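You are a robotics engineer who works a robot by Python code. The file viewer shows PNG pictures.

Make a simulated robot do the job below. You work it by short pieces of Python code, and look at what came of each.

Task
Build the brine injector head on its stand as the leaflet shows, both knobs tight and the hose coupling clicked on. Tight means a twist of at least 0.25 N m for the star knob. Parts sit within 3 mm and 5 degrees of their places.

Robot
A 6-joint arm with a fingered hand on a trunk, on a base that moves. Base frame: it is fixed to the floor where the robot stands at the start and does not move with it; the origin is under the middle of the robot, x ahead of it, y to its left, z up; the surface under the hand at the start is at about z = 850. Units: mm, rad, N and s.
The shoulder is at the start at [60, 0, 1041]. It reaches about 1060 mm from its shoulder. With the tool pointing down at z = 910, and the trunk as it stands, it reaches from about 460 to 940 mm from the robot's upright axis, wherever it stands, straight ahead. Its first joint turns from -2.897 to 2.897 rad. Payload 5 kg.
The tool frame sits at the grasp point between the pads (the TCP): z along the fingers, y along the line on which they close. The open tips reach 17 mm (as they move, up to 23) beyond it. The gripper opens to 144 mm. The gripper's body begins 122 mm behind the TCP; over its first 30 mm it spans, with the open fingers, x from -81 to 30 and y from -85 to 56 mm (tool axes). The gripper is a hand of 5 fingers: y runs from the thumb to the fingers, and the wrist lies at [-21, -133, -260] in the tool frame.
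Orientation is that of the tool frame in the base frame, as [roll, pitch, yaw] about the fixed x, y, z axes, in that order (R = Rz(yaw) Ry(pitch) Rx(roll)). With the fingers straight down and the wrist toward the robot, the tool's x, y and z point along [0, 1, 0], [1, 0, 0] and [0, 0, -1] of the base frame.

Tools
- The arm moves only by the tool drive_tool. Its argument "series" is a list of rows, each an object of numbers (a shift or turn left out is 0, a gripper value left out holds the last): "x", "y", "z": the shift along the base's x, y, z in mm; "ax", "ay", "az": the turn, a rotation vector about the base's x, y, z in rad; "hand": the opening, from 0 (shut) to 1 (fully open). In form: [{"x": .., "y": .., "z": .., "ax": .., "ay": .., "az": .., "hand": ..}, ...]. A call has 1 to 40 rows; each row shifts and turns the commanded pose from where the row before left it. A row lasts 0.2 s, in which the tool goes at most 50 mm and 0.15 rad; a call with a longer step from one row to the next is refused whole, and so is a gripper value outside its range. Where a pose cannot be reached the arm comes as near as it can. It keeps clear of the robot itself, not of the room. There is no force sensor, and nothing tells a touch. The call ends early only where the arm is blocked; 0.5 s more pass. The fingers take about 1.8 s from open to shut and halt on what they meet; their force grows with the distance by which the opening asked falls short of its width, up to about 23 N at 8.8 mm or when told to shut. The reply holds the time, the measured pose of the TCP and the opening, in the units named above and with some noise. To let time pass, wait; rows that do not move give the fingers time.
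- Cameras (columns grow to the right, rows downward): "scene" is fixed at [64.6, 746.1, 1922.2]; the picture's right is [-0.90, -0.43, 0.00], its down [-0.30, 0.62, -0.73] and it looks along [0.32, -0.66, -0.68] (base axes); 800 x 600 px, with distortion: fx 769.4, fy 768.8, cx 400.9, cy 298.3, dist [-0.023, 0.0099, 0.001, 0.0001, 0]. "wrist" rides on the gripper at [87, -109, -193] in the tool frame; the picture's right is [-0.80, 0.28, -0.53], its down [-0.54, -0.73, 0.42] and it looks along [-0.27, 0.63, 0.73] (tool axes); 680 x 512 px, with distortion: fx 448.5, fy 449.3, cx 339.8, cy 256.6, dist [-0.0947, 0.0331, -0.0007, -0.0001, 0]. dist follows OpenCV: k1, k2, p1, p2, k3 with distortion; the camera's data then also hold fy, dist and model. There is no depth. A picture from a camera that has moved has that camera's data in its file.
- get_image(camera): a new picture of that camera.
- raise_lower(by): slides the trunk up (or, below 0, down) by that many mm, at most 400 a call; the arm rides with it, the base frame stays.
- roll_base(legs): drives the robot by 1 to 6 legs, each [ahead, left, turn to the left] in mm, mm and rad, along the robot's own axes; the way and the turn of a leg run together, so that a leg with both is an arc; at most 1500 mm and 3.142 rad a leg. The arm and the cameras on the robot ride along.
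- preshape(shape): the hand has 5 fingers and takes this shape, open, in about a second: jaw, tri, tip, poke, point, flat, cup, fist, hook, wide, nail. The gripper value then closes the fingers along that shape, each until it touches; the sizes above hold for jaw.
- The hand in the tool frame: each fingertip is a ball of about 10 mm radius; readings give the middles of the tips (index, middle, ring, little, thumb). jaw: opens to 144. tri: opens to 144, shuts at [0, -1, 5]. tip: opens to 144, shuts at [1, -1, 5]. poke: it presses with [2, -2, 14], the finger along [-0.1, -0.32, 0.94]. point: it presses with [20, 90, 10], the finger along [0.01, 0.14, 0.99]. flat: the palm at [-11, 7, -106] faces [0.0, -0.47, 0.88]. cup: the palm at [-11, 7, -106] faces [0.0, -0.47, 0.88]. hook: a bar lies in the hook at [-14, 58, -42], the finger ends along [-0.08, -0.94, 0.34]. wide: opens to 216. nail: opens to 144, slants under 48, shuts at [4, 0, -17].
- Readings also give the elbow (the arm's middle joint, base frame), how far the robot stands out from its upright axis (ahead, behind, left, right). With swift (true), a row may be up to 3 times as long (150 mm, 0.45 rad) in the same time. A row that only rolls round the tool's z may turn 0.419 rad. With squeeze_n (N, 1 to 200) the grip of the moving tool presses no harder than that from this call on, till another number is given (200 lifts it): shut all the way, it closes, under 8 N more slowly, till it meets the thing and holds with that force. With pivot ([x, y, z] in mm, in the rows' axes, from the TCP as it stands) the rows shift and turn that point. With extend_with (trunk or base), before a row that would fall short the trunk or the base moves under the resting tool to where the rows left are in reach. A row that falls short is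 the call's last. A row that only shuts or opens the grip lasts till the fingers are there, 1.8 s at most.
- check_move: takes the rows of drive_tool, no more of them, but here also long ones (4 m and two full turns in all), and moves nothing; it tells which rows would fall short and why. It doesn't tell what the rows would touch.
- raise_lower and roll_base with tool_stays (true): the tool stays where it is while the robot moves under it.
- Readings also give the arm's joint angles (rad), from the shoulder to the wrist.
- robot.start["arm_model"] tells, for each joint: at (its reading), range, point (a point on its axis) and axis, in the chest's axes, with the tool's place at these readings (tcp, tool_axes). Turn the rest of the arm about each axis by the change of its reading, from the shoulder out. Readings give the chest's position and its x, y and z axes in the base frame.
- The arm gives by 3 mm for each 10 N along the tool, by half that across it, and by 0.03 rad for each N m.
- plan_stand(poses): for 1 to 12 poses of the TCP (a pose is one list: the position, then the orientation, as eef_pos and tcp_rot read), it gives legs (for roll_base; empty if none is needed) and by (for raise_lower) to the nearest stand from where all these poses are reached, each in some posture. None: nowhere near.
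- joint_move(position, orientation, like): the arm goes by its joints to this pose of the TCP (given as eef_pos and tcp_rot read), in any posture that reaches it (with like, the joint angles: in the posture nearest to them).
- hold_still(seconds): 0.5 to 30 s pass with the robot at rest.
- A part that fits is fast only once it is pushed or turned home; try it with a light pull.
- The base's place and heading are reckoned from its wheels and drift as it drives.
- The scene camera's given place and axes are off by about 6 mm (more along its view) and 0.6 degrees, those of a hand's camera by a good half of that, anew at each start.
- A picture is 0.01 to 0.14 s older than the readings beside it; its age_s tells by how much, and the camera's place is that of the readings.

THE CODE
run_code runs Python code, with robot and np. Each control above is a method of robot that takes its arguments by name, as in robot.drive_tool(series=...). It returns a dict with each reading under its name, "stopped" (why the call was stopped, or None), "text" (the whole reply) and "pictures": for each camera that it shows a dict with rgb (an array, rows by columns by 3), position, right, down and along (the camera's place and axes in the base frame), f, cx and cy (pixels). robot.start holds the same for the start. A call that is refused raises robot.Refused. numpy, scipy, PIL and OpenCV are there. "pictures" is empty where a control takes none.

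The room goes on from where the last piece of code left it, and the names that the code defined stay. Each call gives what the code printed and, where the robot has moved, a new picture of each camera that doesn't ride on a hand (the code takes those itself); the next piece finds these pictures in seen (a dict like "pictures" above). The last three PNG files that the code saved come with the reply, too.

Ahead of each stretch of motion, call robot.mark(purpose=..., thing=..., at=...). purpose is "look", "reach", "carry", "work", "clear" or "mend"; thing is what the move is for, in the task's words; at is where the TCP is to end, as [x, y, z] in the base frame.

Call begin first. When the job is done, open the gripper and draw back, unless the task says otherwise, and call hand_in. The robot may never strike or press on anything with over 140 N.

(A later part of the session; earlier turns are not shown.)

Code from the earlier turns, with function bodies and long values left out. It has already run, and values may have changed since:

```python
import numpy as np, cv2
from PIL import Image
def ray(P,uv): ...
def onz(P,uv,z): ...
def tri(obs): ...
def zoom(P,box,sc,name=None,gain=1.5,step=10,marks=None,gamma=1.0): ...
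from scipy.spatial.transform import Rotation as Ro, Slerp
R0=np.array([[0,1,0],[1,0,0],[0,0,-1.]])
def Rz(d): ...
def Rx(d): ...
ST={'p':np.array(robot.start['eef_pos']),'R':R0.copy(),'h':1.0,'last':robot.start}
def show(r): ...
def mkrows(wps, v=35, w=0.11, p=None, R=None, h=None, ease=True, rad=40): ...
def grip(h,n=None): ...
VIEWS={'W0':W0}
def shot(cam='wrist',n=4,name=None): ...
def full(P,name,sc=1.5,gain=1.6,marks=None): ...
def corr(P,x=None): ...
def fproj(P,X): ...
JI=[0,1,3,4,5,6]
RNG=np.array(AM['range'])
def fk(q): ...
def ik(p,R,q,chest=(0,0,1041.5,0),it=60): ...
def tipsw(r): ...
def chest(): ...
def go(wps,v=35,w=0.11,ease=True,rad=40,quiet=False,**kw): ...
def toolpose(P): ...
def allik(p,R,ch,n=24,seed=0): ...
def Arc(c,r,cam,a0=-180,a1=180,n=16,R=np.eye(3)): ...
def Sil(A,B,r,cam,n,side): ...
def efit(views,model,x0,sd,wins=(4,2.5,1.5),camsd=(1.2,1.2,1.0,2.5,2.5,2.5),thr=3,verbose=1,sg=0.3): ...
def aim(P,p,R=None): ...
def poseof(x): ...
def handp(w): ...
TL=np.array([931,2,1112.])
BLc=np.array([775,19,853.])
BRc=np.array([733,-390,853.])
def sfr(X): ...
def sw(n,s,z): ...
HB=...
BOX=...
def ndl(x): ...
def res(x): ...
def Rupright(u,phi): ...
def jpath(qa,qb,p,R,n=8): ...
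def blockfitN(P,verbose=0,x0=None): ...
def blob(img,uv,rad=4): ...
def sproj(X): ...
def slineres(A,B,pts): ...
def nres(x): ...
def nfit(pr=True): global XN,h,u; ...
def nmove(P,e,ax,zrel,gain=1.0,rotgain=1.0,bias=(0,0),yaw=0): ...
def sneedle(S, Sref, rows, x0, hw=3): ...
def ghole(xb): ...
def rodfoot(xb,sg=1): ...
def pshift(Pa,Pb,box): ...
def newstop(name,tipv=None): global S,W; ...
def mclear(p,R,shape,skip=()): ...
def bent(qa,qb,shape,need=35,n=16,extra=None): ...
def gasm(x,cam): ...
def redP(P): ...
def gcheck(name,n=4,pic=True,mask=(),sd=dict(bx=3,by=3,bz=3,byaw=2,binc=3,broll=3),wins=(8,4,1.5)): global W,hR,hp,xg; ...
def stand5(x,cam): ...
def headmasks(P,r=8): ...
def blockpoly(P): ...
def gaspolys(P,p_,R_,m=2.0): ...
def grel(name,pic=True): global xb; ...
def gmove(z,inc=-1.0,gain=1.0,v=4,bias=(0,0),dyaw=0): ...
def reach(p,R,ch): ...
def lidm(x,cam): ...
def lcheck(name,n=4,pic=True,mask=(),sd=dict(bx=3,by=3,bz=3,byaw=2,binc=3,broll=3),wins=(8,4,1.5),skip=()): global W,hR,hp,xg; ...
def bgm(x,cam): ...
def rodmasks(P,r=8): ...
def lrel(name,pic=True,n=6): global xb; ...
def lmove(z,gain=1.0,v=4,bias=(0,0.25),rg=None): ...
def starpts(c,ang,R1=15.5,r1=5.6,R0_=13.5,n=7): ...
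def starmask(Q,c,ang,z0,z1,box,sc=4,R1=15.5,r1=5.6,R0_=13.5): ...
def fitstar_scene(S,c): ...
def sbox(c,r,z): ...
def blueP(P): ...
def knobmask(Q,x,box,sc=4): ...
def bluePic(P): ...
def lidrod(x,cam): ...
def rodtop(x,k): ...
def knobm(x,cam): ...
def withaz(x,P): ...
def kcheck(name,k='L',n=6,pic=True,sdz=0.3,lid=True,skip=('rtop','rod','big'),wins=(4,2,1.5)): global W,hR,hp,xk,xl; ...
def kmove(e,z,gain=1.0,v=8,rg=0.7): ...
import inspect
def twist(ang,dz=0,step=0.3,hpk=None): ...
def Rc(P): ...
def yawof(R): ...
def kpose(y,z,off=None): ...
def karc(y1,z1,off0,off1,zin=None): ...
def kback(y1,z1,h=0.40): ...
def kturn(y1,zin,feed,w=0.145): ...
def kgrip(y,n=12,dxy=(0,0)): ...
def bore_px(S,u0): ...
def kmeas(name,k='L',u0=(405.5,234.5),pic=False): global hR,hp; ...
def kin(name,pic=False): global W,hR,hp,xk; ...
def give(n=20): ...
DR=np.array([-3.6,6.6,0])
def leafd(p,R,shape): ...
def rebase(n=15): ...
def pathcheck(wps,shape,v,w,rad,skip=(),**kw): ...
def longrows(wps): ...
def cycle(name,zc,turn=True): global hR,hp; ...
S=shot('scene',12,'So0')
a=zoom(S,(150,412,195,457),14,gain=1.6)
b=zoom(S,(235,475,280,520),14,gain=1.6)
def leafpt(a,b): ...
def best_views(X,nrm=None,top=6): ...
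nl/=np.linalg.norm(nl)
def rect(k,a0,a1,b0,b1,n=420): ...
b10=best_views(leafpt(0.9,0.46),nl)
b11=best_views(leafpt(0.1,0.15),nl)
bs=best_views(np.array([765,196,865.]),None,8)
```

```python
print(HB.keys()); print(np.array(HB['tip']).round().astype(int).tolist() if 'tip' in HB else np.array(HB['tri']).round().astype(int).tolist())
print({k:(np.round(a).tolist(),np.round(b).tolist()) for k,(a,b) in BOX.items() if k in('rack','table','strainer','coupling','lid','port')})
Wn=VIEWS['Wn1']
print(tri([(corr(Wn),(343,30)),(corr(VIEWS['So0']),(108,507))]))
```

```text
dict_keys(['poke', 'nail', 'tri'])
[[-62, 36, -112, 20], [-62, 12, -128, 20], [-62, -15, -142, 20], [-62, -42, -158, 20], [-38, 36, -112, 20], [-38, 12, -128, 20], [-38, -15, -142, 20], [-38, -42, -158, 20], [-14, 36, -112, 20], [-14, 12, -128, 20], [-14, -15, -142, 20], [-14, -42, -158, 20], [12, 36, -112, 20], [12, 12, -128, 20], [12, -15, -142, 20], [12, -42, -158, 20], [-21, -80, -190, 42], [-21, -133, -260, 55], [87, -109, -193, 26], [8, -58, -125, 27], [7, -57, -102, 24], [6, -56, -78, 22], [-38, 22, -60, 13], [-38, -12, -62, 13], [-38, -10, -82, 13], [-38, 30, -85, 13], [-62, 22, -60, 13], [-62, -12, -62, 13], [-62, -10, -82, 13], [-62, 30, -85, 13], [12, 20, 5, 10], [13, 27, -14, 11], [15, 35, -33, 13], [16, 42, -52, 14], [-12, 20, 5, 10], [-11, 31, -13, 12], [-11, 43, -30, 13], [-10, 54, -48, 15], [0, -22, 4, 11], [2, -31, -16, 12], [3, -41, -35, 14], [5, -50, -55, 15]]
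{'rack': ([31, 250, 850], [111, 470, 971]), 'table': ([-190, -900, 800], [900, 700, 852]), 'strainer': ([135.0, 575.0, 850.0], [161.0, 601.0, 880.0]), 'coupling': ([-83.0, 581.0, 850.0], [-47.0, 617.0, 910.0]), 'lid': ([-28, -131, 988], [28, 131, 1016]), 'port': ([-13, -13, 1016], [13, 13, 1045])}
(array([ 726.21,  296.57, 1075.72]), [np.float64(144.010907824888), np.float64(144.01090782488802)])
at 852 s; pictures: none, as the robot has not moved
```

```python
def line3(Pa,ua,Pb,ub):
    db=ray(Pb,np.array(ub,float)); n=np.cross(db[0],db[1]); da=ray(Pa,np.array(ua,float)); t=((Pb['position']-Pa['position'])@n)/(da@n); return Pa['position']+da*t[:,None]
Sc=corr(VIEWS['So0']); Wc=corr(VIEWS['Wn1'])
print('board',line3(Sc,[(0,422),(106,505)],Wc,[(0,163),(342,27)]))
def strm(x,cam):
    # origin: middle of the rim's free face; z toward the mesh end
    p_,R_=poseof(x); A=lambda s:p_+R_@[0,0,s]; m={}; up=x['up']
    for sd_ in(-1,1):
        m['mesh%d'%sd_]=Sil(A(x['hr']+x.get('m0',7)),A(x['L']-3),x['rm'],cam,6,sd_)
        m['rim%d'%sd_]=Sil(A(1.5),A(x['hr']-1.5),x['rr'],cam,3,sd_)
    if up>0:
        m['bot']=Arc(A(0.6),x['rr']-0.15,cam,-75,75,12,R_)
        m['end']=Arc(A(x['L']-0.5),x['re'],cam,115,245,8,R_)
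    else:
        m['face']=Arc(A(0.3),x['rr']-0.3,cam,105,255,10,R_)
        m['sh']=Arc(A(x['hr']-0.4),x['rr']-0.2,cam,-75,75,12,R_)
        m['hole']=Arc(A(0),x['rh'],cam,-180,180,14,R_)
        m['end']=Arc(A(x['L']-2),x['rm']-0.2,cam,-65,65,8,R_)
    return m
SM=dict(bx=765,by=196,bz=850.5,byaw=0,binc=0,broll=0,hr=10,L=35,rm=8,rr=12.5,re=6.8,rh=6,up=1)
print(tri([(corr(VIEWS[k]),u_) for k,u_ in [('Wg1',(137,322)),('Ng',(91,231)),('Wd3',(340,110.5)),('So0',(169.5,427))]]))
Image.fromarray(np.hstack([zoom(VIEWS['Wn1'],(0,0,600,400),1.2,gain=1.3,step=50),zoom(VIEWS['So0'],(0,300,400,600),1.6,gain=1.3,step=50)])).save('a.png')
```

```text
board [[1028.99  313.71  876.73]
 [ 761.03  356.66  869.86]]
(array([756.46, 200.84, 887.61]), [np.float64(0.5869476325636711), np.float64(1.4067667549294527), np.float64(1.6758207720876643), np.float64(0.991315855434332)])
at 852 s; pictures: a.png
```

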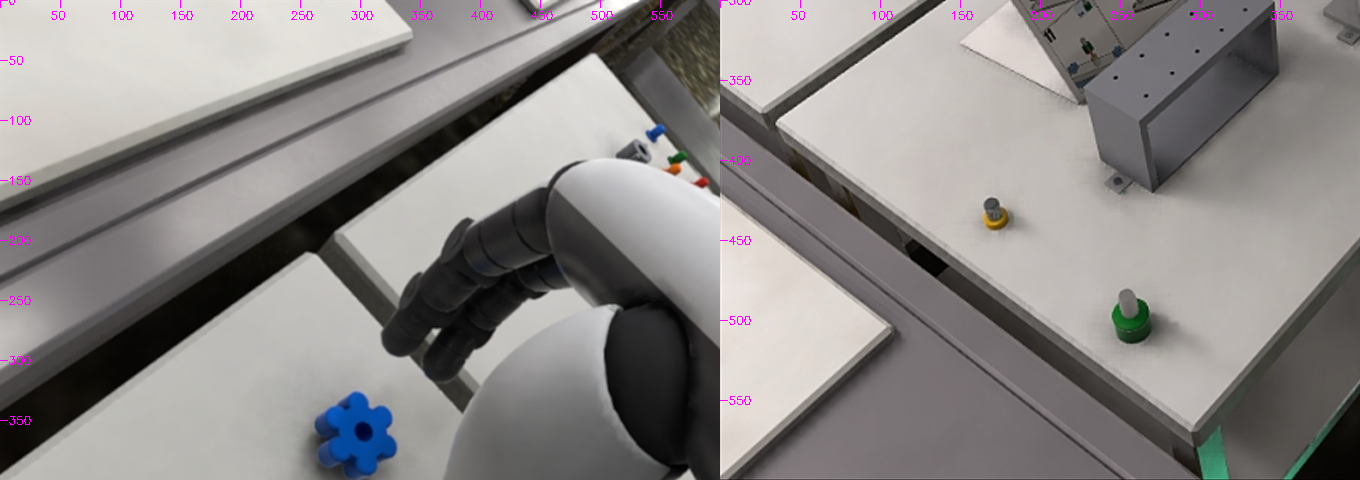

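```python
SM.update(bx=756.5,by=200.8,L=37)
ims=[];res={}
for k in ('Wg1','Ng','Wd3','Wd1'):
    P=VIEWS[k]; u0={'Wg1':(137,322),'Ng':(91,231),'Wd3':(340,110.5),'Wd1':(345,114)}[k]; c=onz(corr(P),u0,887.5).ravel()
    x,o=efit([dict(P=P,fix=True,mask=[])],strm,dict(SM,bx=c[0],by=c[1]),dict(bx=2,by=2,L=2,rm=1,rr=1,re=1),wins=(3,2,1.5),verbose=1); res[k]=x
    u=fproj(corr(P),poseof(x)[0]+[0,0,18]).ravel(); ims.append(zoom(P,(u[0]-30,u[1]-35,u[0]+30,u[1]+35),6,gain=1.5,marks=np.vstack([o[0]['u'][o[0]['ok']],fproj(corr(P),Arc(poseof(x)[0]+[0,0,x['hr']],x['rr'],P['position'],-60,60,5)[0])])))
Image.fromarray(np.hstack(ims)).save('a.png')
```

```text
view 0 n 38 mad 0.1 [0. 0. 0. 0. 0. 0.]
  bx 758.21±0.15, by 201.38±0.05, L 33.14±0.94, rm 7.91±0.05, rr 12.04±0.08, re 7.12±0.30
  view 0 n 38 mad 0.1 [0. 0. 0. 0. 0. 0.]
  bx 758.89±0.16, by 202.22±0.05, L 33.54±0.70, rm 7.76±0.06, rr 12.07±0.09, re 6.55±0.35
  view 0 n 34 mad 0.1 [0. 0. 0. 0. 0. 0.]
  bx 755.10±0.41, by 197.94±0.08, L 38.76±0.50, rm 7.57±0.07, rr 11.52±0.15, re 6.08±0.51
  view 0 n 38 mad 0.07 [0. 0. 0. 0. 0. 0.]
  bx 759.98±0.20, by 199.43±0.06, L 33.97±0.45, rm 7.73±0.07, rr 12.16±0.11, re 6.04±0.51
at 852 s; pictures: a.png
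```

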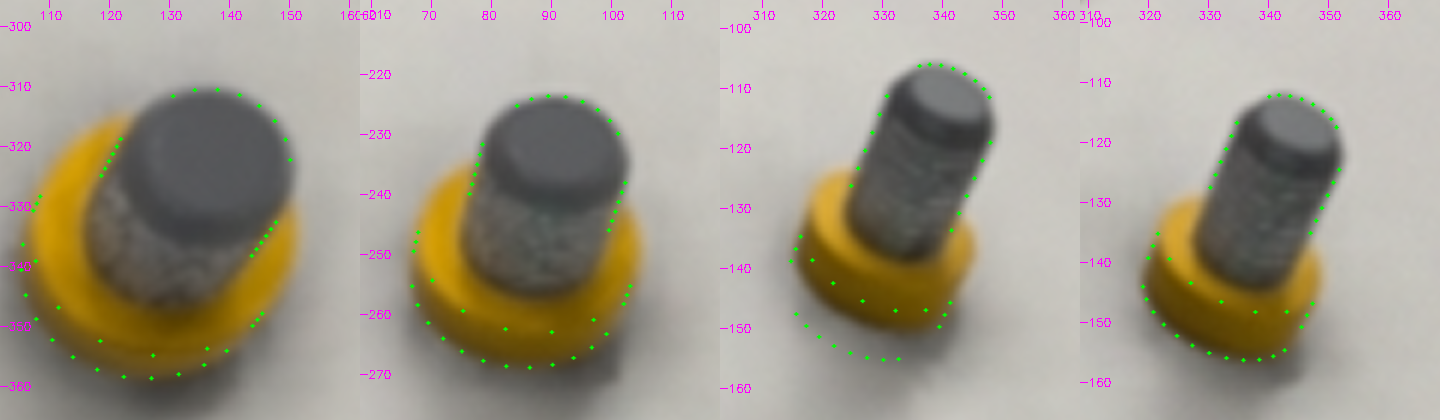

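```python
print(np.array(HB['nail']).round().astype(int)[16:].tolist())
SM.update(L=34,rm=7.8,rr=12.05,re=6.5,bx=759,by=201)
HB['tip']=[list(h) for h in HB['nail']]
DRs=np.array([-3.0,7.0,0]); PS=np.array([759,201,850.5])+DRs
BOX['neigh']=([-400,690,800],[900,1200,882]); BOX['knobL']=([-22,88,1016],[22,132,1044]); BOX['knobR']=([-22,-132,1016],[22,-88,1044])
print(sfr(np.array([[761,357,870.],[1029,314,870],[759,201,850]])))
def Rt_(psi,beta): return Rz(psi)@Rx(beta)@R0
BC=np.array([1.0,-1.0,5.0])     # middle between the fingertip balls
def armballs(q,ch):
    _,_,Ja,Jp=fk(np.array(q,float)); Rb=Rz(ch[3]); J=np.array(ch[:3])+Jp@Rb.T; return J
def allclear(p,R,shape,q=None,ch=None,skip=()):
    H=np.array(HB[shape],float); Xw=p+H[:,:3]@R.T; r_=H[:,3].copy()
    if q is not None:
        J=armballs(q,ch); wr=p+R@[-21,-133,-260]; el=J[2]; F=np.array([el+(wr-el)*t for t in np.linspace(0,0.9,8)]); Xw=np.vstack([Xw,F]); r_=np.r_[r_,np.linspace(75,55,8)]
    X=sfr(Xw-DRs); o={}
    for k,(a,b) in BOX.items():
        if k not in skip: o[k]=(np.linalg.norm(np.maximum(0,np.maximum(np.array(a)-X,X-np.array(b))),axis=1)-r_).min()
    a=BRc-BLc; b=TL-BLc; A=np.c_[a,b]; Y=Xw-DRs; uv=np.clip(np.linalg.lstsq(A,(Y-BLc).T,rcond=None)[0],0,1); o['leaf']=(np.linalg.norm(Y-BLc-(A@uv).T,axis=1)-r_).min()
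    k=min(o,key=o.get); return round(float(o[k])),k
print(armballs(ST['last']['joint angles'],chest()).round(), ST['last']['elbow'])
ch0=chest()
for dz in (0,-100):
  ch=(ch0[0],ch0[1],ch0[2]+dz,ch0[3]); print('trunk',dz)
  for psi in range(-120,100,20):
    row=[]
    for beta,h in ((36,21),(0,21),(-55,13)):
        R=Rt_(psi,beta); p=PS+[0,0,h]-R@BC; sols=[q for q in allik(p,R,ch,n=8) if q[5]>0]
        row.append('%s %s'%(sols[0][[0,3,4,5,6]].round(1).tolist() if sols else None, allclear(p,R,'tip',sols[0] if sols else None,ch,skip=('strainer','table'))))
    print(psi,' | '.join(row))
```

```text
[[-21, -80, -190, 42], [-21, -133, -260, 55], [87, -109, -193, 26], [8, -58, -125, 27], [7, -57, -102, 24], [6, -56, -78, 22], [-38, 22, -60, 13], [-38, -12, -62, 13], [-38, -10, -82, 13], [-38, 30, -85, 13], [-62, 22, -60, 13], [-62, -12, -62, 13], [-62, -10, -82, 13], [-62, 30, -85, 13], [-14, 30, -50, 14], [-14, -5, -55, 13], [3, 18, -17, 10], [3, -18, -17, 10], [8, 42, -25, 12], [14, 58, -55, 14], [4, -46, -30, 14], [4, -58, -55, 14]]
[[116.94 746.34 870.  ]
 [388.35 749.42 870.  ]
 [141.43 592.26 850.  ]]
[[  97.   45.  995.]
 [  97.   45. 1166.]
 [ 259.  -93. 1451.]
 [ 362. -180. 1427.]
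 [ 552. -342. 1302.]
 [ 529. -377. 1246.]] [259.4, -90.3, 1450.7]
trunk 0
-120 [-0.6, 1.1, -1.3, 1.7, 2.7] (38, 'neigh') | [-0.4, 0.4, -1.3, 2.3, 1.6] (48, 'neigh') | None (48, 'neigh')
-100 [-0.6, 1.5, -1.4, 1.3, 2.8] (42, 'neigh') | [-0.4, 0.9, -1.1, 1.9, 1.7] (44, 'neigh') | None (-1, 'neigh')
-80 [-0.5, 1.8, -1.6, 1.0, 3.0] (27, 'rack') | [-0.4, 1.2, -1.1, 1.5, 1.7] (46, 'neigh') | None (-1, 'neigh')
-60 None (-3, 'rack') | [-0.4, 1.4, -1.1, 1.2, 1.7] (37, 'rack') | None (-1, 'neigh')
-40 None (-18, 'rack') | [-0.4, 1.6, -1.2, 0.8, 1.6] (41, 'rack') | None (-1, 'neigh')
-20 [-0.1, 2.0, 2.6, 0.5, -2.1] (-20, 'rack') | [-0.3, 1.7, -1.2, 0.5, 1.5] (50, 'rack') | [-0.6, 0.8, -1.6, 1.8, 0.4] (-1, 'neigh')
0 [0.0, 1.8, 1.7, 0.6, -1.7] (-5, 'rack') | [-0.3, 1.8, -1.1, 0.2, 1.2] (53, 'rack') | [-0.6, 1.3, -1.7, 1.4, 0.7] (-1, 'neigh')
20 [0.1, 1.5, 1.1, 0.9, -1.5] (11, 'rack') | [-0.2, 1.7, 0.9, 0.2, -1.1] (61, 'neigh') | [-0.6, 1.7, -2.0, 1.1, 1.0] (-1, 'neigh')
40 [0.1, 1.2, 0.7, 1.3, -1.5] (32, 'rack') | [-0.1, 1.7, 0.9, 0.5, -1.6] (51, 'neigh') | [-0.5, 1.9, -2.5, 0.9, 1.4] (3, 'neigh')
60 [0.1, 0.6, 0.3, 1.7, -1.7] (-1, 'leaf') | [-0.1, 1.5, 0.7, 0.8, -1.9] (46, 'neigh') | None (-5, 'coupling')
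80 None (-19, 'leaf') | [-0.0, 1.3, 0.5, 1.1, -2.1] (46, 'neigh') | [-0.1, 2.1, 2.4, 0.9, 1.9] (20, 'rack')
trunk -100
-120 [-0.6, 1.2, -1.3, 1.8, 2.5] (38, 'neigh') | [-0.4, 0.4, -1.5, 2.6, 1.3] (48, 'neigh') | None (48, 'neigh')
-100 [-0.6, 1.5, -1.4, 1.4, 2.6] (42, 'neigh') | [-0.4, 0.9, -1.2, 2.0, 1.5] (44, 'neigh') | None (-1, 'neigh')
-80 [-0.5, 1.8, -1.5, 1.0, 2.7] (27, 'rack') | [-0.4, 1.2, -1.1, 1.6, 1.5] (46, 'neigh') | None (-1, 'neigh')
-60 [-0.4, 2.0, -1.8, 0.7, 2.9] (-3, 'rack') | [-0.4, 1.4, -1.1, 1.3, 1.5] (37, 'rack') | None (-1, 'neigh')
-40 [-0.2, 2.1, -2.4, 0.3, -3.0] (-18, 'rack') | [-0.4, 1.6, -1.1, 1.0, 1.4] (41, 'rack') | None (-1, 'neigh')
-20 [-0.1, 2.0, 2.3, 0.3, -1.7] (-20, 'rack') | [-0.3, 1.7, -1.0, 0.6, 1.2] (50, 'rack') | [-0.6, 0.9, -1.6, 1.8, 0.3] (-1, 'neigh')
0 [0.0, 1.8, 1.4, 0.6, -1.3] (-5, 'rack') | [-0.3, 1.8, -0.6, 0.4, 0.6] (53, 'rack') | [-0.6, 1.4, -1.7, 1.4, 0.6] (-1, 'neigh')
20 [0.1, 1.6, 1.0, 0.9, -1.3] (11, 'rack') | [-0.2, 1.7, 0.3, 0.3, -0.6] (61, 'neigh') | [-0.6, 1.7, -1.9, 1.0, 0.8] (-1, 'neigh')
40 [0.1, 1.2, 0.6, 1.3, -1.4] (32, 'rack') | [-0.1, 1.6, 0.6, 0.6, -1.3] (51, 'neigh') | [-0.5, 2.0, -2.3, 0.8, 1.2] (3, 'neigh')
60 [0.1, 0.7, 0.3, 1.8, -1.6] (-1, 'leaf') | [-0.1, 1.5, 0.5, 0.9, -1.7] (46, 'neigh') | None (-5, 'coupling')
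80 None (-19, 'leaf') | [-0.0, 1.3, 0.4, 1.3, -2.1] (46, 'neigh') | None (20, 'rack')
at 852 s; pictures: none, as the robot has not moved
```

```python
import time
BOX['neigh']=([-400,690,800],[900,1200,866]); BOX['board']=([110,740,800],[700,1200,882])
def margin(q): return float(min(np.minimum(q[JI]-RNG[JI,0],RNG[JI,1]-q[JI]).min(),abs(q[5])+0.0,q[3]-0.3))
def sweep(P,psi,b0,b1,ch,n=9,q0=None,skip=('strainer','table')):
    R=Rt_(psi,b0); p=P-R@BC
    if q0 is None:
        sols=[]
        for w_ in ([-1.5,1.2,0.7],[1.0,1.0,-1.4],[-1.3,1.5,2.0]):
            q=np.array([-np.arctan2(p[1]-ch[1],p[0]-ch[0]),0.7,0,1.5]+w_); q,e_=ik(p,R,q,ch,it=60)
            if e_<1 and q[5]>0: sols.append(q); break
        if not sols: return None
        q0=sols[0]
    q=q0.copy(); m=9; c=(999,''); dq=0
    for b in np.linspace(b0,b1,n):
        R=Rt_(psi,b); p=P-R@BC; qn,e_=ik(p,R,q,ch,it=40)
        if e_>1: return None
        dq=max(dq,np.abs(qn-q).max()); q=qn; m=min(m,margin(q)); c=min(c,allclear(p,R,'tip',q,ch,skip=skip))
    return m,c,dq,q0,q
t0=time.time(); out=[]
for dz in (-50,-150):
  ch=(ch0[0],ch0[1],ch0[2]+dz,ch0[3])
  for (xL,yL) in [(756,208),(700,190),(660,200),(640,170),(600,170),(520,130),(500,60),(490,-20),(480,-100),(820,170)]:
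    for psi in range(-100,90,15):
        s=sweep(np.array([xL,yL,863.5]),psi,-55,30,ch)
        if s and s[0]>0.25 and s[1][0]>12: out.append((dz,xL,yL,psi,round(s[0],2),s[1],round(s[2],2),s[3][[3,4,5,6]].round(1).tolist(),s[4][[3,4,5,6]].round(1).tolist()))
print(time.time()-t0)
for o_ in out: print(o_)
```

```text
19.068716287612915
(-150, 756, 208, 35, 0.26, (13, 'neigh'), np.float64(0.82), [1.9, -2.1, 0.8, 1.0], [1.4, 0.6, 1.2, -1.3])
at 852 s; pictures: none, as the robot has not moved
```

```python
t0=time.time(); out=[]
for dz in (-130,-220,-320):
  ch=(ch0[0],ch0[1],ch0[2]+dz,ch0[3])
  for (xL,yL) in [(756,208),(720,180),(680,170),(640,160),(600,160),(540,120),(520,60),(820,170),(870,150)]:
    for psi in range(-75,76,15):
        s=sweep(np.array([xL,yL,863.5]),psi,-55,30,ch)
        if s and s[0]>0.2 and s[1][0]>5: out.append((dz,xL,yL,psi,round(s[0],2),s[1],round(float(s[2]),2),s[3][[3,4,5,6]].round(1).tolist(),s[4][[3,4,5,6]].round(1).tolist()))
print(time.time()-t0)
for o_ in out: print(o_)
print(sw(np.array([[31,470,850.],[111,470,850],[31,250,850],[111,250,850]])))
```

```text
23.95854616165161
(-130, 756, 208, 15, 0.35, (9, 'rack'), 0.64, [1.6, -1.8, 1.1, 0.7], [1.7, 1.0, 0.8, -1.2])
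(-130, 756, 208, 30, 0.3, (13, 'neigh'), 0.85, [1.9, -2.0, 0.9, 0.9], [1.5, 0.7, 1.0, -1.3])
(-130, 820, 170, 0, 0.4, (9, 'leaf'), 0.56, [1.2, -1.6, 1.3, 0.4], [1.6, 1.0, 0.6, -0.9])
(-220, 756, 208, 15, 0.57, (9, 'rack'), 0.42, [1.6, -1.7, 1.2, 0.5], [1.6, 0.7, 0.9, -1.0])
(-220, 756, 208, 30, 0.48, (13, 'neigh'), 0.51, [1.8, -1.8, 0.9, 0.7], [1.4, 0.6, 1.2, -1.2])
(-220, 820, 170, 0, 0.61, (9, 'leaf'), 0.41, [1.2, -1.6, 1.4, 0.3], [1.5, 0.7, 0.7, -0.7])
(-320, 756, 208, 15, 0.84, (9, 'rack'), 0.31, [1.5, -1.6, 1.2, 0.2], [1.5, 0.5, 1.0, -0.8])
(-320, 756, 208, 30, 0.71, (13, 'neigh'), 0.37, [1.7, -1.6, 0.9, 0.3], [1.3, 0.4, 1.3, -1.1])
(-320, 520, 60, 0, 0.3, (21, 'rack'), 0.38, [2.2, -1.6, 1.5, 0.4], [2.3, 0.6, 1.1, -1.0])
(-320, 820, 170, 0, 0.74, (9, 'leaf'), 0.31, [1.0, -1.6, 1.5, 0.0], [1.4, 0.5, 0.9, -0.5])
Traceback (most recent call last):
  File "code331", line 10, in <module>
    print(sw(np.array([[31,470,850.],[111,470,850],[31,250,850],[111,250,850]])))
          ~~^^^^^^^^^^^^^^^^^^^^^^^^^^^^^^^^^^^^^^^^^^^^^^^^^^^^^^^^^^^^^^^^^^^^
TypeError: sw() missing 2 required positional arguments: 's' and 'z'
at 852 s; pictures: none, as the robot has not moved
```

```python
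PP=np.array([520.2,-354.3,1043.5]); PC=np.array([556.5,243,850.5])+[-3,5,0]
def posesol(p,R,ch,skip=(),shape='tip'):
    sols=[q for q in allik(p,R,ch,n=8) if q[5]>0]
    if not sols: return 'none'
    q=max(sols,key=margin); return '%s m%.2f %s'%(q[[1,3,4,5,6]].round(1).tolist(),margin(q),allclear(p,R,shape,q,ch,skip=skip))
for dz in (-130,-200):
    ch=(ch0[0],ch0[1],ch0[2]+dz,ch0[3]); print('trunk',dz)
    for psi in range(-90,61,15):
        R=Rt_(psi,-50); p=PP+[0,0,6]-R@BC; R2=Rt_(psi,0)
        print(psi,'port -50:',posesol(p,R,ch,('port','lid')),'| port 0:',posesol(PP+[0,0,20],R2,ch,('port','lid')),'| coupling:',posesol(PC+[0,0,25],R2,ch,('coupling','table')))
```

```text
trunk -130
-90 port -50: [0.7, 1.1, -1.7, 2.2, 0.0] m0.63 (34, 'knobL') | port 0: [0.1, 1.7, -1.0, 1.2, 0.9] m0.85 (52, 'knobR') | coupling: [0.5, 1.7, -1.0, 1.7, 1.9] m0.84 (47, 'neigh')
-75 port -50: [0.5, 1.4, -1.6, 1.9, 0.2] m0.99 (31, 'knobL') | port 0: [0.0, 1.8, -0.8, 1.0, 0.7] m0.78 (54, 'knobL') | coupling: [0.4, 1.8, -1.1, 1.5, 1.8] m0.72 (49, 'neigh')
-60 port -50: [0.4, 1.6, -1.5, 1.6, 0.3] m0.96 (31, 'knobL') | port 0: [0.0, 1.8, -0.5, 0.8, 0.3] m0.75 (58, 'knobL') | coupling: [0.3, 2.0, -1.1, 1.3, 1.8] m0.60 (54, 'neigh')
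-45 port -50: [0.2, 1.8, -1.5, 1.3, 0.4] m0.75 (31, 'knobL') | port 0: [0.0, 1.8, -0.2, 0.8, -0.2] m0.75 (64, 'heads') | coupling: [0.2, 2.1, -1.1, 1.1, 1.7] m0.49 (60, 'neigh')
-30 port -50: [0.0, 2.0, -1.5, 0.9, 0.4] m0.57 (34, 'knobL') | port 0: [0.0, 1.8, 0.1, 0.8, -0.7] m0.78 (64, 'heads') | coupling: [0.1, 2.2, -1.1, 0.9, 1.6] m0.39 (69, 'neigh')
-15 port -50: [-0.1, 2.1, -1.5, 0.6, 0.3] m0.43 (40, 'knobL') | port 0: [0.1, 1.7, 0.2, 1.0, -1.2] m0.85 (64, 'heads') | coupling: [0.1, 2.3, -1.1, 0.7, 1.4] m0.31 (72, 'rack')
0 port -50: [-0.2, 2.2, -1.2, 0.2, 0.1] m0.18 (39, 'knobL') | port 0: [0.2, 1.6, 0.3, 1.2, -1.5] m0.95 (64, 'heads') | coupling: [0.0, 2.3, -1.0, 0.4, 1.2] m0.26 (69, 'rack')
15 port -50: [-0.2, 2.2, 1.2, 0.3, -2.6] m0.27 (26, 'knobL') | port 0: [0.3, 1.5, 0.2, 1.4, -1.8] m1.08 (64, 'heads') | coupling: [0.0, 2.3, -0.6, 0.2, 0.6] m0.22 (64, 'neigh')
30 port -50: [-0.1, 2.2, 1.1, 0.7, -2.9] m0.07 (22, 'knobL') | port 0: [0.4, 1.3, 0.1, 1.7, -2.1] m0.87 (61, 'knobL') | coupling: [0.0, 2.3, 0.5, 0.2, -0.8] m0.25 (57, 'neigh')
45 port -50: none | port 0: [0.5, 1.2, -0.0, 1.9, -2.4] m0.58 (56, 'knobL') | coupling: [0.1, 2.3, 0.8, 0.5, -1.5] m0.31 (52, 'neigh')
60 port -50: [0.1, 1.9, 0.7, 1.4, 2.9] m0.12 (24, 'knobL') | port 0: [0.6, 1.0, -0.2, 2.2, -2.7] m0.26 (52, 'knobR') | coupling: [0.1, 2.2, 0.8, 0.7, -1.8] m0.39 (49, 'neigh')
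trunk -200
-90 port -50: [0.7, 0.9, -1.9, 2.4, -0.2] m0.47 (34, 'knobL') | port 0: [0.1, 1.6, -1.0, 1.4, 0.7] m1.01 (52, 'knobR') | coupling: [0.4, 1.7, -1.1, 1.9, 1.8] m0.91 (47, 'neigh')
-75 port -50: [0.5, 1.2, -1.7, 2.0, 0.0] m0.87 (31, 'knobL') | port 0: [0.0, 1.6, -0.8, 1.2, 0.5] m0.94 (54, 'knobL') | coupling: [0.3, 1.8, -1.1, 1.7, 1.7] m0.79 (49, 'neigh')
-60 port -50: [0.3, 1.5, -1.6, 1.7, 0.1] m1.08 (31, 'knobL') | port 0: [-0.0, 1.7, -0.5, 1.0, 0.2] m0.90 (58, 'knobL') | coupling: [0.2, 1.9, -1.1, 1.5, 1.6] m0.67 (54, 'neigh')
-45 port -50: [0.1, 1.7, -1.5, 1.3, 0.2] m0.86 (31, 'knobL') | port 0: [-0.0, 1.7, -0.3, 1.0, -0.3] m0.90 (64, 'heads') | coupling: [0.1, 2.0, -1.1, 1.3, 1.5] m0.56 (60, 'neigh')
-30 port -50: [-0.0, 1.9, -1.4, 1.0, 0.1] m0.68 (34, 'knobL') | port 0: [0.0, 1.6, -0.0, 1.0, -0.7] m0.94 (64, 'heads') | coupling: [0.0, 2.1, -1.1, 1.1, 1.4] m0.46 (69, 'neigh')
-15 port -50: [-0.1, 2.0, -1.2, 0.7, 0.0] m0.54 (40, 'knobL') | port 0: [0.1, 1.6, 0.1, 1.2, -1.1] m1.01 (64, 'heads') | coupling: [-0.1, 2.2, -1.0, 0.8, 1.2] m0.38 (72, 'rack')
0 port -50: [-0.2, 2.1, -0.6, 0.3, -0.6] m0.33 (39, 'knobL') | port 0: [0.2, 1.5, 0.2, 1.4, -1.5] m1.11 (64, 'heads') | coupling: [-0.1, 2.2, -0.8, 0.6, 0.8] m0.33 (69, 'rack')
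15 port -50: [-0.3, 2.1, 0.6, 0.4, -2.0] m0.40 (26, 'knobL') | port 0: [0.3, 1.3, 0.1, 1.6, -1.8] m1.03 (64, 'heads') | coupling: [-0.1, 2.3, -0.4, 0.4, 0.2] m0.31 (64, 'neigh')
30 port -50: [-0.2, 2.1, 0.9, 0.8, -2.7] m0.33 (22, 'knobL') | port 0: [0.4, 1.2, 0.0, 1.9, -2.1] m0.87 (61, 'knobL') | coupling: [-0.1, 2.2, 0.2, 0.4, -0.6] m0.33 (57, 'neigh')
45 port -50: none | port 0: [0.5, 1.0, -0.1, 2.2, -2.4] m0.56 (56, 'knobL') | coupling: [-0.1, 2.2, 0.5, 0.6, -1.2] m0.38 (52, 'neigh')
60 port -50: [0.1, 1.8, 0.6, 1.5, 3.0] m0.00 (24, 'knobL') | port 0: [0.7, 0.8, -0.4, 2.5, -2.8] m0.16 (52, 'knobR') | coupling: [0.0, 2.1, 0.6, 0.8, -1.6] m0.46 (49, 'neigh')
at 852 s; pictures: none, as the robot has not moved
```

```python
rebase()
PSI=32; R1=Rt_(PSI,36); p1=PS+[0,0,21]-R1@BC; ph=p1-R1@[0,0,45]+[0,0,12]
chL=(ch0[0],ch0[1],ch0[2]-200,ch0[3])
print(posesol(p1,R1,chL,('strainer','table')),posesol(ph,R1,chL,('table',)),allclear(p1,R1,'tip',skip=('strainer',)))
def pathcheck(wps,shape,v,w,rad,skip=(),verbose=True,**kw):
    rows,_,_,_=mkrows(wps,v=v,w=w,rad=rad); t_=robot.check_move(series=rows[:40])['text']; print(len(rows),t_[:300].split('\n')[0])
    p=ST['p'].copy(); R=ST['R'].copy(); q=np.array(ST['last']['joint angles']); mq=0; ch=chest()
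    for r_ in rows:
        p=p+[r_['x'],r_['y'],r_['z']]; R=Ro.from_rotvec([r_['ax'],r_['ay'],r_['az']]).as_matrix()@R; qn,e_=ik(p,R,q,ch,it=80); mq=max(mq,np.abs(qn-q).max()); q=qn
        if verbose: print(p.round().astype(int).tolist(),*allclear(p,R,shape,q,ch,skip),'q6 %.2f'%q[5],'' if e_<1 else 'IK!',end='; ')
    print('\nq end',q.round(2),'max dq %.2f'%mq); return t_.startswith('every')
wps=[(ST['p']+[0,0,55],None),(np.r_[540,-250,1150],Rt_(-55,0)),(np.r_[640,0,1160],Rt_(5,15)),(ph+[0,0,200],R1)]
ok=pathcheck(wps,'tri',42,0.12,50)
```

```text
[0.7, 1.3, 0.6, 1.3, -1.3] m1.03 (21, 'rack') [0.7, 1.2, 0.5, 1.4, -1.2] m0.90 (31, 'rack') (21, 'rack')
27 every row is in reach
[498, -464, 1058] -1 knobR q6 1.36 ; [499, -459, 1092] 33 knobR q6 1.42 ; [503, -440, 1102] 44 knobR q6 1.34 ; [507, -419, 1108] 49 knobR q6 1.25 ; [511, -397, 1113] 54 port q6 1.17 ; [516, -376, 1119] 59 port q6 1.09 ; [520, -354, 1124] 64 port q6 1.02 ; [524, -333, 1129] 69 port q6 0.95 ; [528, -311, 1135] 75 port q6 0.89 ; [532, -289, 1140] 81 knobL q6 0.84 ; [537, -268, 1145] 86 knobL q6 0.79 ; [543, -244, 1149] 90 knobL q6 0.75 ; [553, -218, 1151] 92 knobL q6 0.71 ; [564, -190, 1152] 94 knobL q6 0.69 ; [575, -163, 1153] 104 knobL q6 0.69 ; [586, -135, 1155] 121 knobL q6 0.70 ; [597, -107, 1156] 144 knobL q6 0.72 ; [608, -80, 1157] 168 rack q6 0.75 ; [619, -52, 1158] 169 rack q6 0.80 ; [630, -24, 1159] 170 rack q6 0.85 ; [646, 5, 1157] 168 rack q6 0.90 ; [667, 37, 1153] 163 rack q6 0.98 ; [691, 70, 1146] 156 rack q6 1.06 ; [715, 103, 1139] 151 rack q6 1.15 ; [739, 136, 1133] 124 leaf q6 1.25 ; [763, 170, 1126] 111 leaf q6 1.36 ; [773, 183, 1123] 111 leaf q6 1.41 ; 
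q end [ 0.13  0.69  0.    1.2   0.52  1.41 -1.2 ] max dq 0.18
at 852 s; pictures: scene
```

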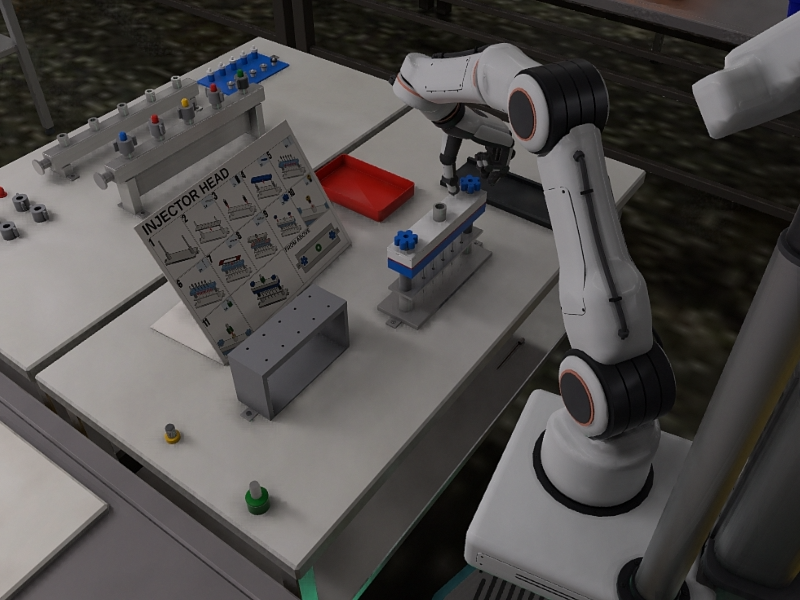

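```python
robot.mark(purpose='reach',thing='strainer',at=[float(v) for v in p1])
r=go(wps,v=42,w=0.12,rad=50)
r=robot.preshape(shape='tip'); ST['h']=1.0; show(r)
for dz in (0,-50,-100,-150,-200):
    c_=chest(); c_=(c_[0],c_[1],c_[2]+dz,c_[3]); print(dz,allclear(ST['p']+[0,0,dz],ST['R'],'tip',np.array(r['joint angles']),c_))
print(tipsw(r) if 0 else '')
W=shot('wrist',6,'Wo1'); full(W,'a.png',1.5,1.4)
```

```text
t 857.7 pos [ 773.2  182.  1122.3] err [ 0.35 -0.92 -1.06] rot err mrad [ 5.1  0.7 -2.8] w 62.4 stop None
  tips [[12.2, 41.4, 5.7], [-12.9, 40.4, 5.1], [-34.8, -10.2, -79.1], [-51.3, -11.1, -88.3], [-0.2, -41.8, 4.6]] q [0.136, 0.689, 0.0, 1.206, 0.527, 1.414, -1.211]
t 858.6 pos [ 773.3  181.9 1122.5] err [ 0.45 -1.02 -0.86] rot err mrad [ 2.   3.7 -0.8] w 131.8 stop None
  tips [[0.9, 80.0, 3.5], [-11.8, -6.0, -61.7], [-34.8, -10.2, -79.1], [-51.3, -11.1, -88.3], [-0.5, -82.0, 2.9]] q [0.136, 0.689, 0.0, 1.203, 0.524, 1.417, -1.21]
0 (111, 'leaf')
-50 (90, 'leaf')
-100 (70, 'leaf')
-150 (50, 'leaf')
-200 (31, 'rack')
at 859 s; pictures: scene, a.png
```

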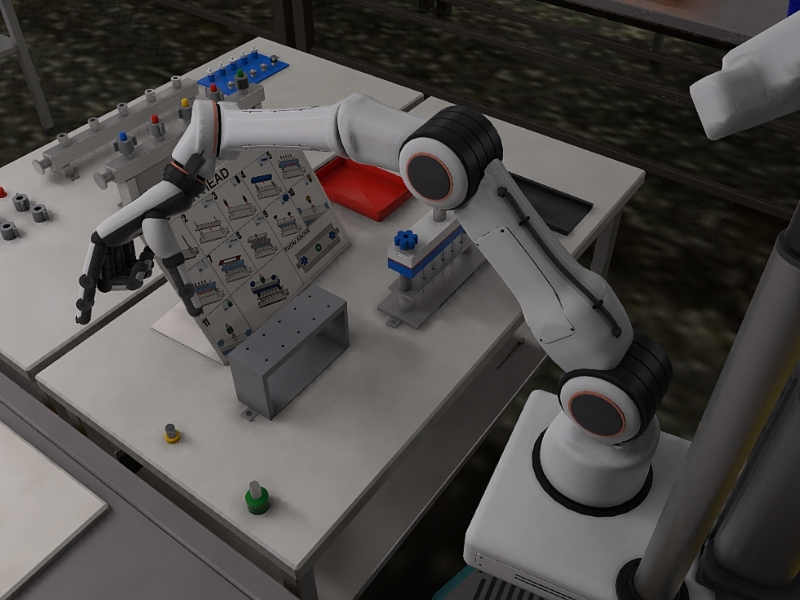

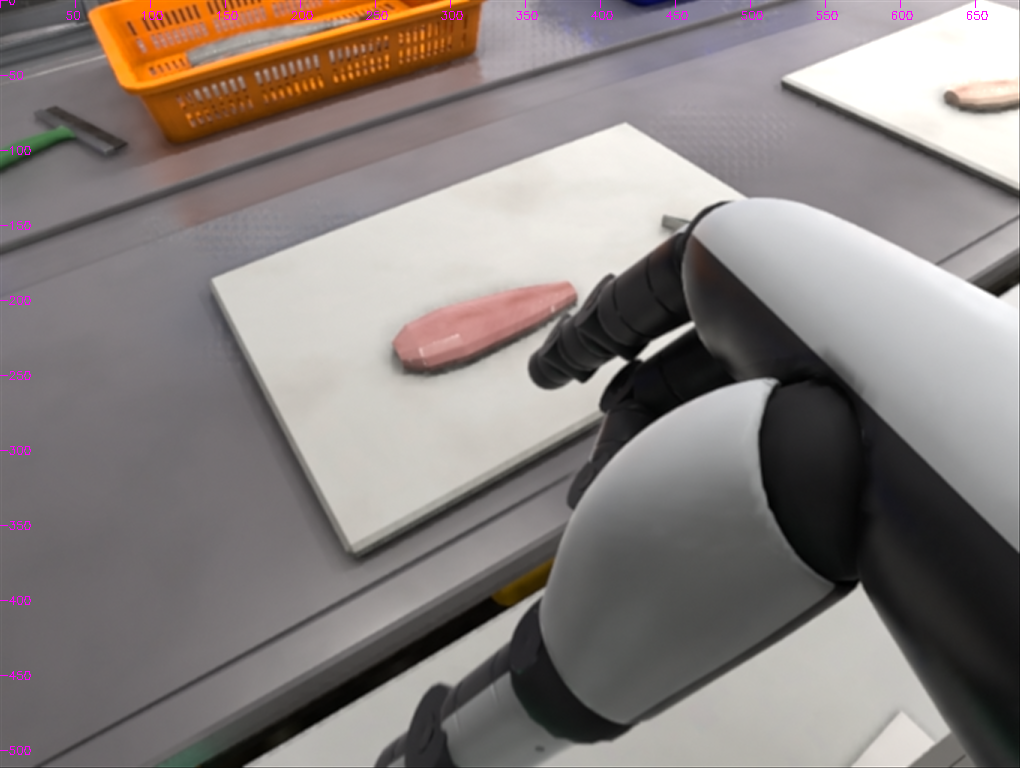

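```python
base_=[list(h) for h in HB['nail'][:32]]
def tipmodel(w):
    a=w/2+10
    return base_+[[1,a,5,10],[5,a+7,-15,11],[10,max(a+12,38),-35,13],[15,max(a*0.6+28,45),-55,14],[0,-a-1,4,10.5],[2,-a-8,-16,12],[3,-max(a+10,40),-35,14],[5,-max(a*0.5+35,50),-55,15],[-12,-6,-62,12]]
HB['tipo']=tipmodel(135); HB['tip']=tipmodel(30)
c_=chest(); ok=True
for dz in (0,-100,-150,-200):
    c=allclear(ST['p']+[0,0,dz],ST['R'],'tipo',np.array(r['joint angles']),(c_[0],c_[1],c_[2]+dz,c_[3])); print(dz,c); ok&=c[0]>20
if ok:
    p0=np.array(ST['last']['eef_pos']); r=robot.raise_lower(by=-200); ST['last']=r; ST['p']=ST['p']+[0,0,r['eef_pos'][2]-p0[2]]; show(r); print(r['chest position'],r['stopped'])
    W=shot('wrist',8,'Wo2'); full(W,'a.png',1.5,1.4)
```

```text
0 (111, 'leaf')
-100 (60, 'rack')
-150 (29, 'rack')
-200 (15, 'rack')
at 859 s; pictures: none, as the robot has not moved
```

```python
r=grip(0.28,200)
p0=np.array(ST['last']['eef_pos']); r=robot.raise_lower(by=-200); ST['last']=r; ST['p']=ST['p']+[0,0,r['eef_pos'][2]-p0[2]]; show(r); print(r['chest position'],r['stopped'])
W=shot('wrist',8,'Wo2'); full(W,'a.png',1.5,1.4)
u=fproj(corr(W),PS+[0,0,17]).ravel(); print(u); zoom(W,(u[0]-60,u[1]-70,u[0]+80,u[1]+70),6,'b.png',gain=1.6,marks=fproj(corr(W),np.array([PS,PS+[0,0,34]])));
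```

```text
t 863.9 pos [ 772.2  178.8 1123. ] err [-0.65 -4.12 -0.36] rot err mrad [ 2.9  2.4 -1. ] w 38.7 stop None
  tips [[0.2, 30.1, 6.5], [-13.0, -4.7, -67.0], [-34.8, -10.2, -79.1], [-51.3, -11.1, -88.3], [-0.1, -31.0, 4.3]] q [0.138, 0.691, 0.0, 1.201, 0.522, 1.421, -1.211]
t 866.9 pos [773.9 180.4 924. ] err [ 1.05 -2.52 -0.36] rot err mrad [ 2.9  2.4 -1. ] w 38.7 stop None
  tips [[0.2, 30.1, 6.5], [-13.0, -4.7, -67.0], [-34.8, -10.2, -79.1], [-51.3, -11.1, -88.3], [-0.1, -31.0, 4.3]] q [0.138, 0.696, 0.0, 1.201, 0.525, 1.417, -1.215]
[38.1, 45.9, 969.6] None
[290.33 383.34]
at 867 s; pictures: scene, a.png, b.png
```

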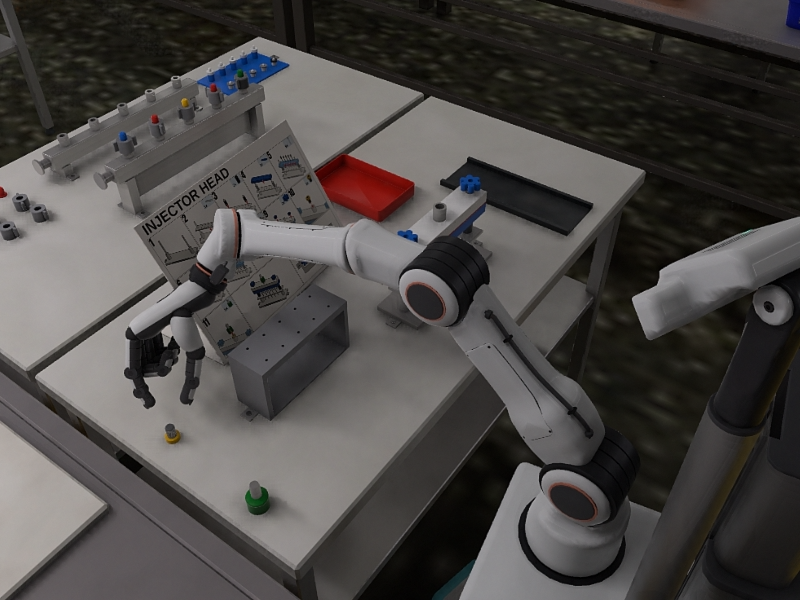

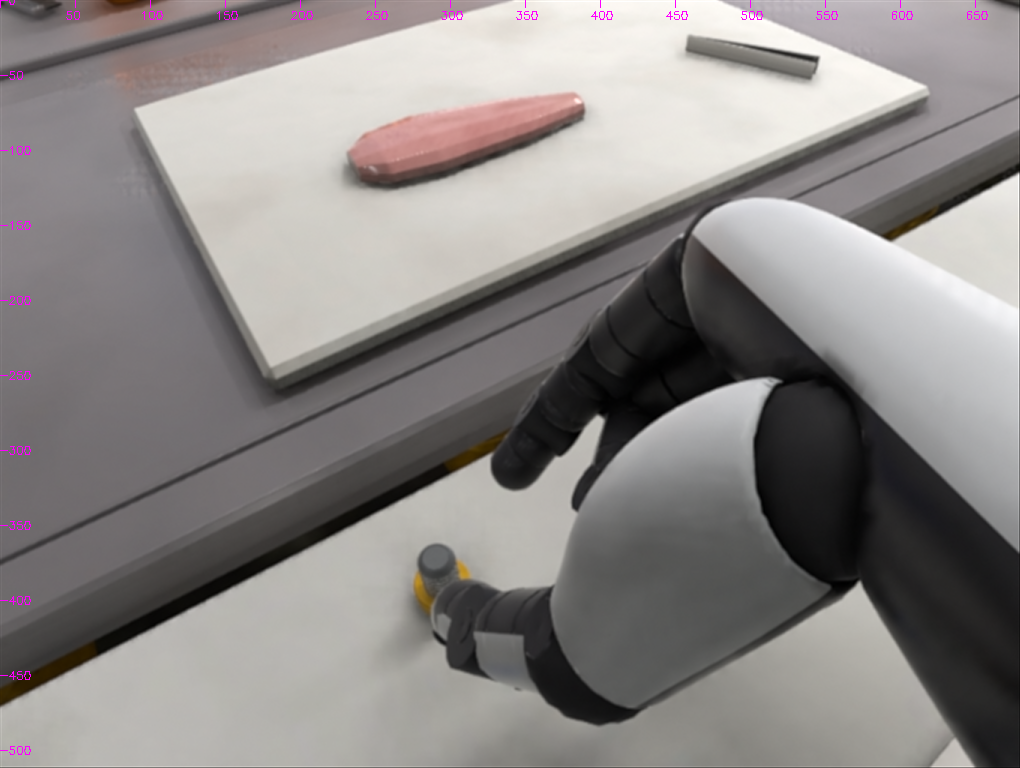

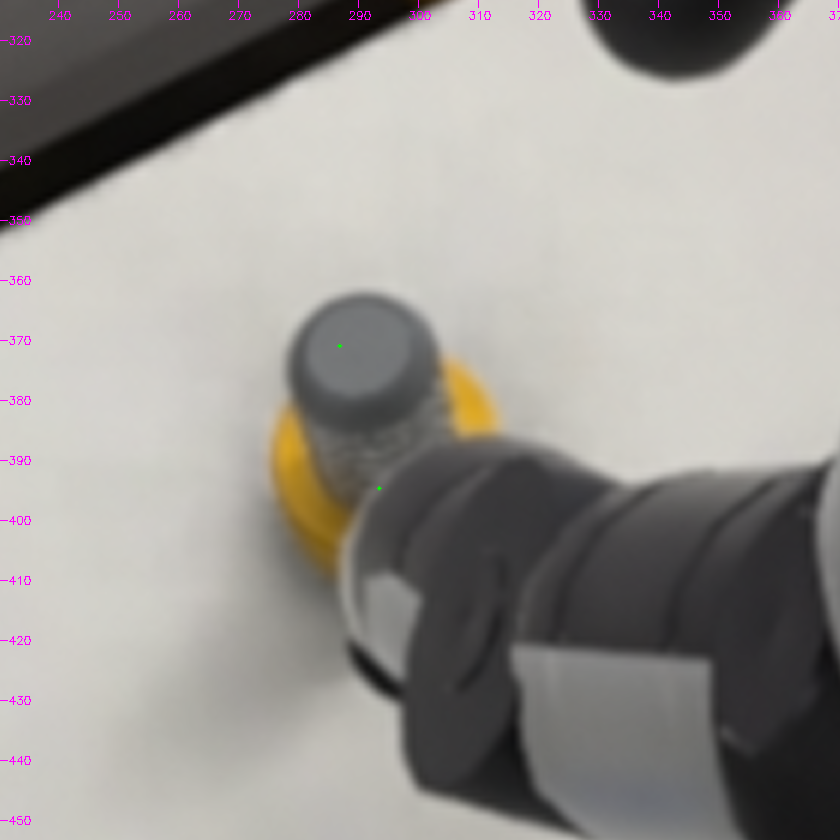

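```python
BC=np.array([0.3,-0.6,5.2])
def tipmask(w):
    d=(w-38.7)
    th=np.array([[287,412],[289,398],[297,388],[312,384],[335,392],[366,388]],float); th[:,1]+=d*0.78; th[:,0]-=d*0.22
    ix=np.array([[356,322],[345,329],[332,325],[325,311],[330,295],[346,278]],float); ix[:,1]-=d*0.62; ix[:,0]+=d*0.2
    return [np.vstack([th,[[680,300],[680,512],[300,512],[290,440]]]),np.vstack([ix,[[400,180],[680,100],[680,300],[385,300]]])]
c=onz(corr(W),(290,371.3),884.5).ravel(); print(c)
x,o=efit([dict(P=W,fix=True,mask=tipmask(38.7))],strm,dict(SM,bx=c[0],by=c[1],m0=8),dict(bx=2,by=2,bz=0.5),wins=(3,2,1.5),verbose=1); XS=dict(x)
zoom(W,(250,340,340,430),9,'b.png',gain=1.6,marks=o[0]['u'][o[0]['ok']])
ps=poseof(XS)[0]; p1=np.r_[ps[:2],ps[2]+21.5]-R1@BC
cp,cR=aim(W,p1,R1)
r=go([(cp-R1@[0,0,18]+[0,0,3],cR),(cp,cR)],v=10,w=0.04,rad=8)
W=shot('wrist',8,'Wo3'); pt,Rt=toolpose(W)
x,o=efit([dict(P=W,fix=True,mask=tipmask(38.7))],strm,dict(XS),dict(bx=3,by=3,bz=0.7),wins=(6,3,1.5),verbose=1)
G=pt+Rt@BC; print('grip point rel. strainer',(G-poseof(x)[0]).round(1),'in tool',((G-poseof(x)[0]-[0,0,21.5])@Rt).round(1))
zoom(W,(280,290,400,410),7,'a.png',gain=1.6,marks=np.vstack([o[0]['u'][o[0]['ok']]]));
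```

```text
[757.24 206.52 884.5 ]
  view 0 n 26 mad 0.1 [0. 0. 0. 0. 0. 0.]
  bx 757.15±0.12, by 206.42±0.25, bz 850.74±0.46
t 868.6 pos [759.2 203.4 876.3] err [-0.15 -3.52 -1.7 ] rot err mrad [7.  7.5 4.5] w 38.7 stop None
  tips [[0.2, 30.1, 6.5], [-13.0, -4.7, -67.0], [-34.8, -10.2, -79.1], [-51.3, -11.1, -88.3], [-0.1, -31.0, 4.3]] q [0.103, 0.686, 0.0, 1.335, 0.62, 1.295, -1.262]
  view 0 n 33 mad 0.21 [0. 0. 0. 0. 0. 0.]
  bx 756.26±0.17, by 205.22±0.22, bz 851.53±0.47
grip point rel. strainer [-1.4  0.5 20.5] in tool [ 0.4 -0.9  1.5]
at 869 s; pictures: scene, b.png, a.png
```

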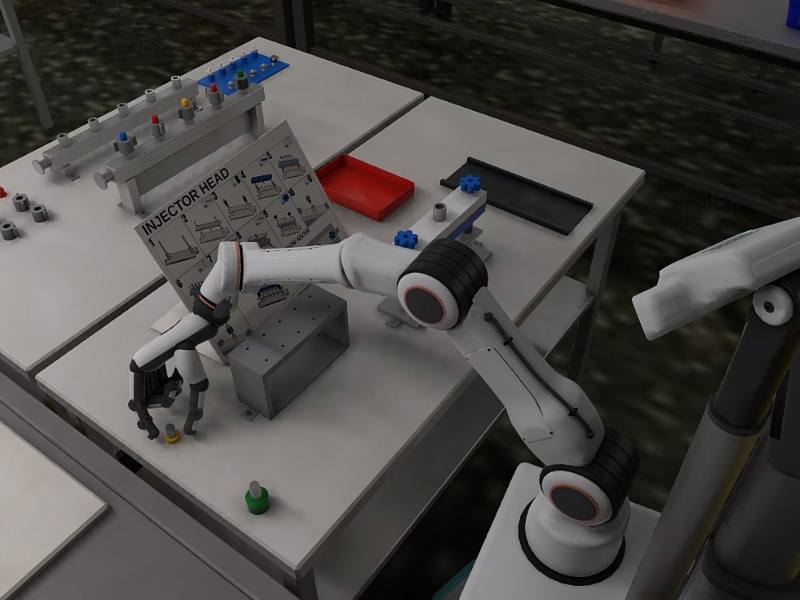

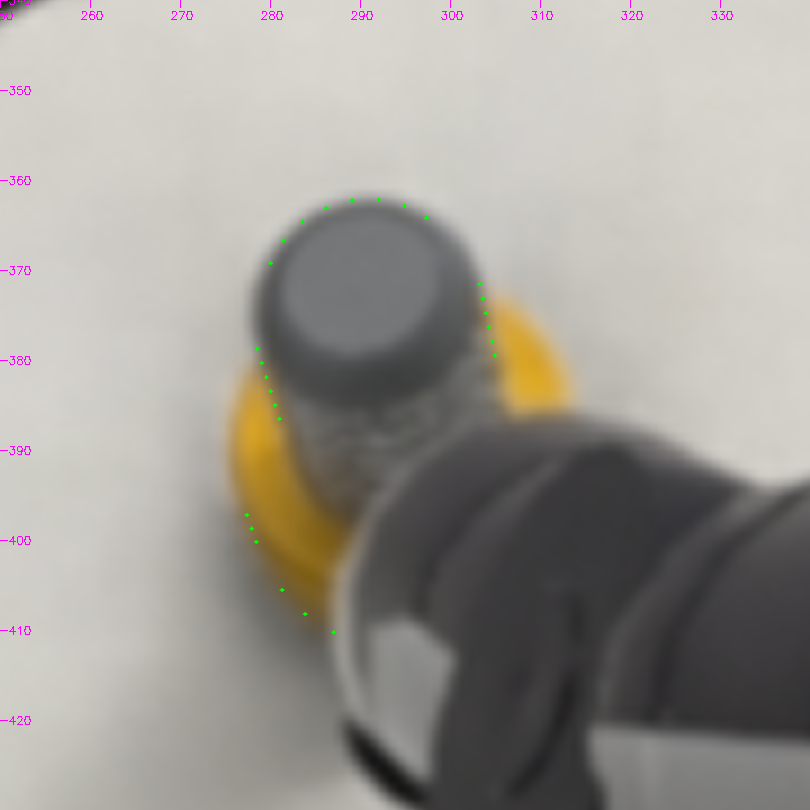

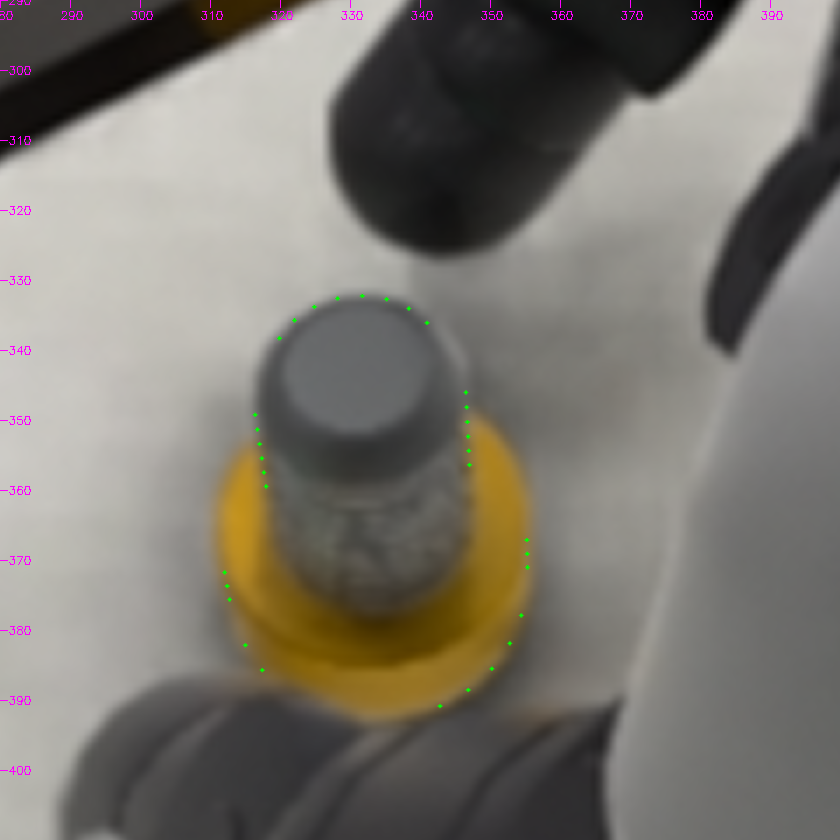

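```python
tp=np.array([[0.3,30.1,6.0],[-0.1,-31.2,4.2]]); U=fproj(corr(W),pt+tp@Rt.T); print(U)
ring=np.vstack([U[i]+449*10/np.linalg.norm(pt+Rt@tp[i]-W['position'])*np.c_[np.cos(np.arange(24)*np.pi/12),np.sin(np.arange(24)*np.pi/12)] for i in (0,1)])
S=shot('scene',8,'So3'); a=zoom(W,(280,285,400,435),6,gain=2.2,marks=np.vstack([U,ring])); b=zoom(S,(135,400,210,460),9,gain=1.8)
Image.fromarray(a).save('a.png'); Image.fromarray(b).save('b.png')
```

```text
[[344.82 310.9 ]
 [312.72 410.04]]
at 869 s; pictures: a.png, b.png
```

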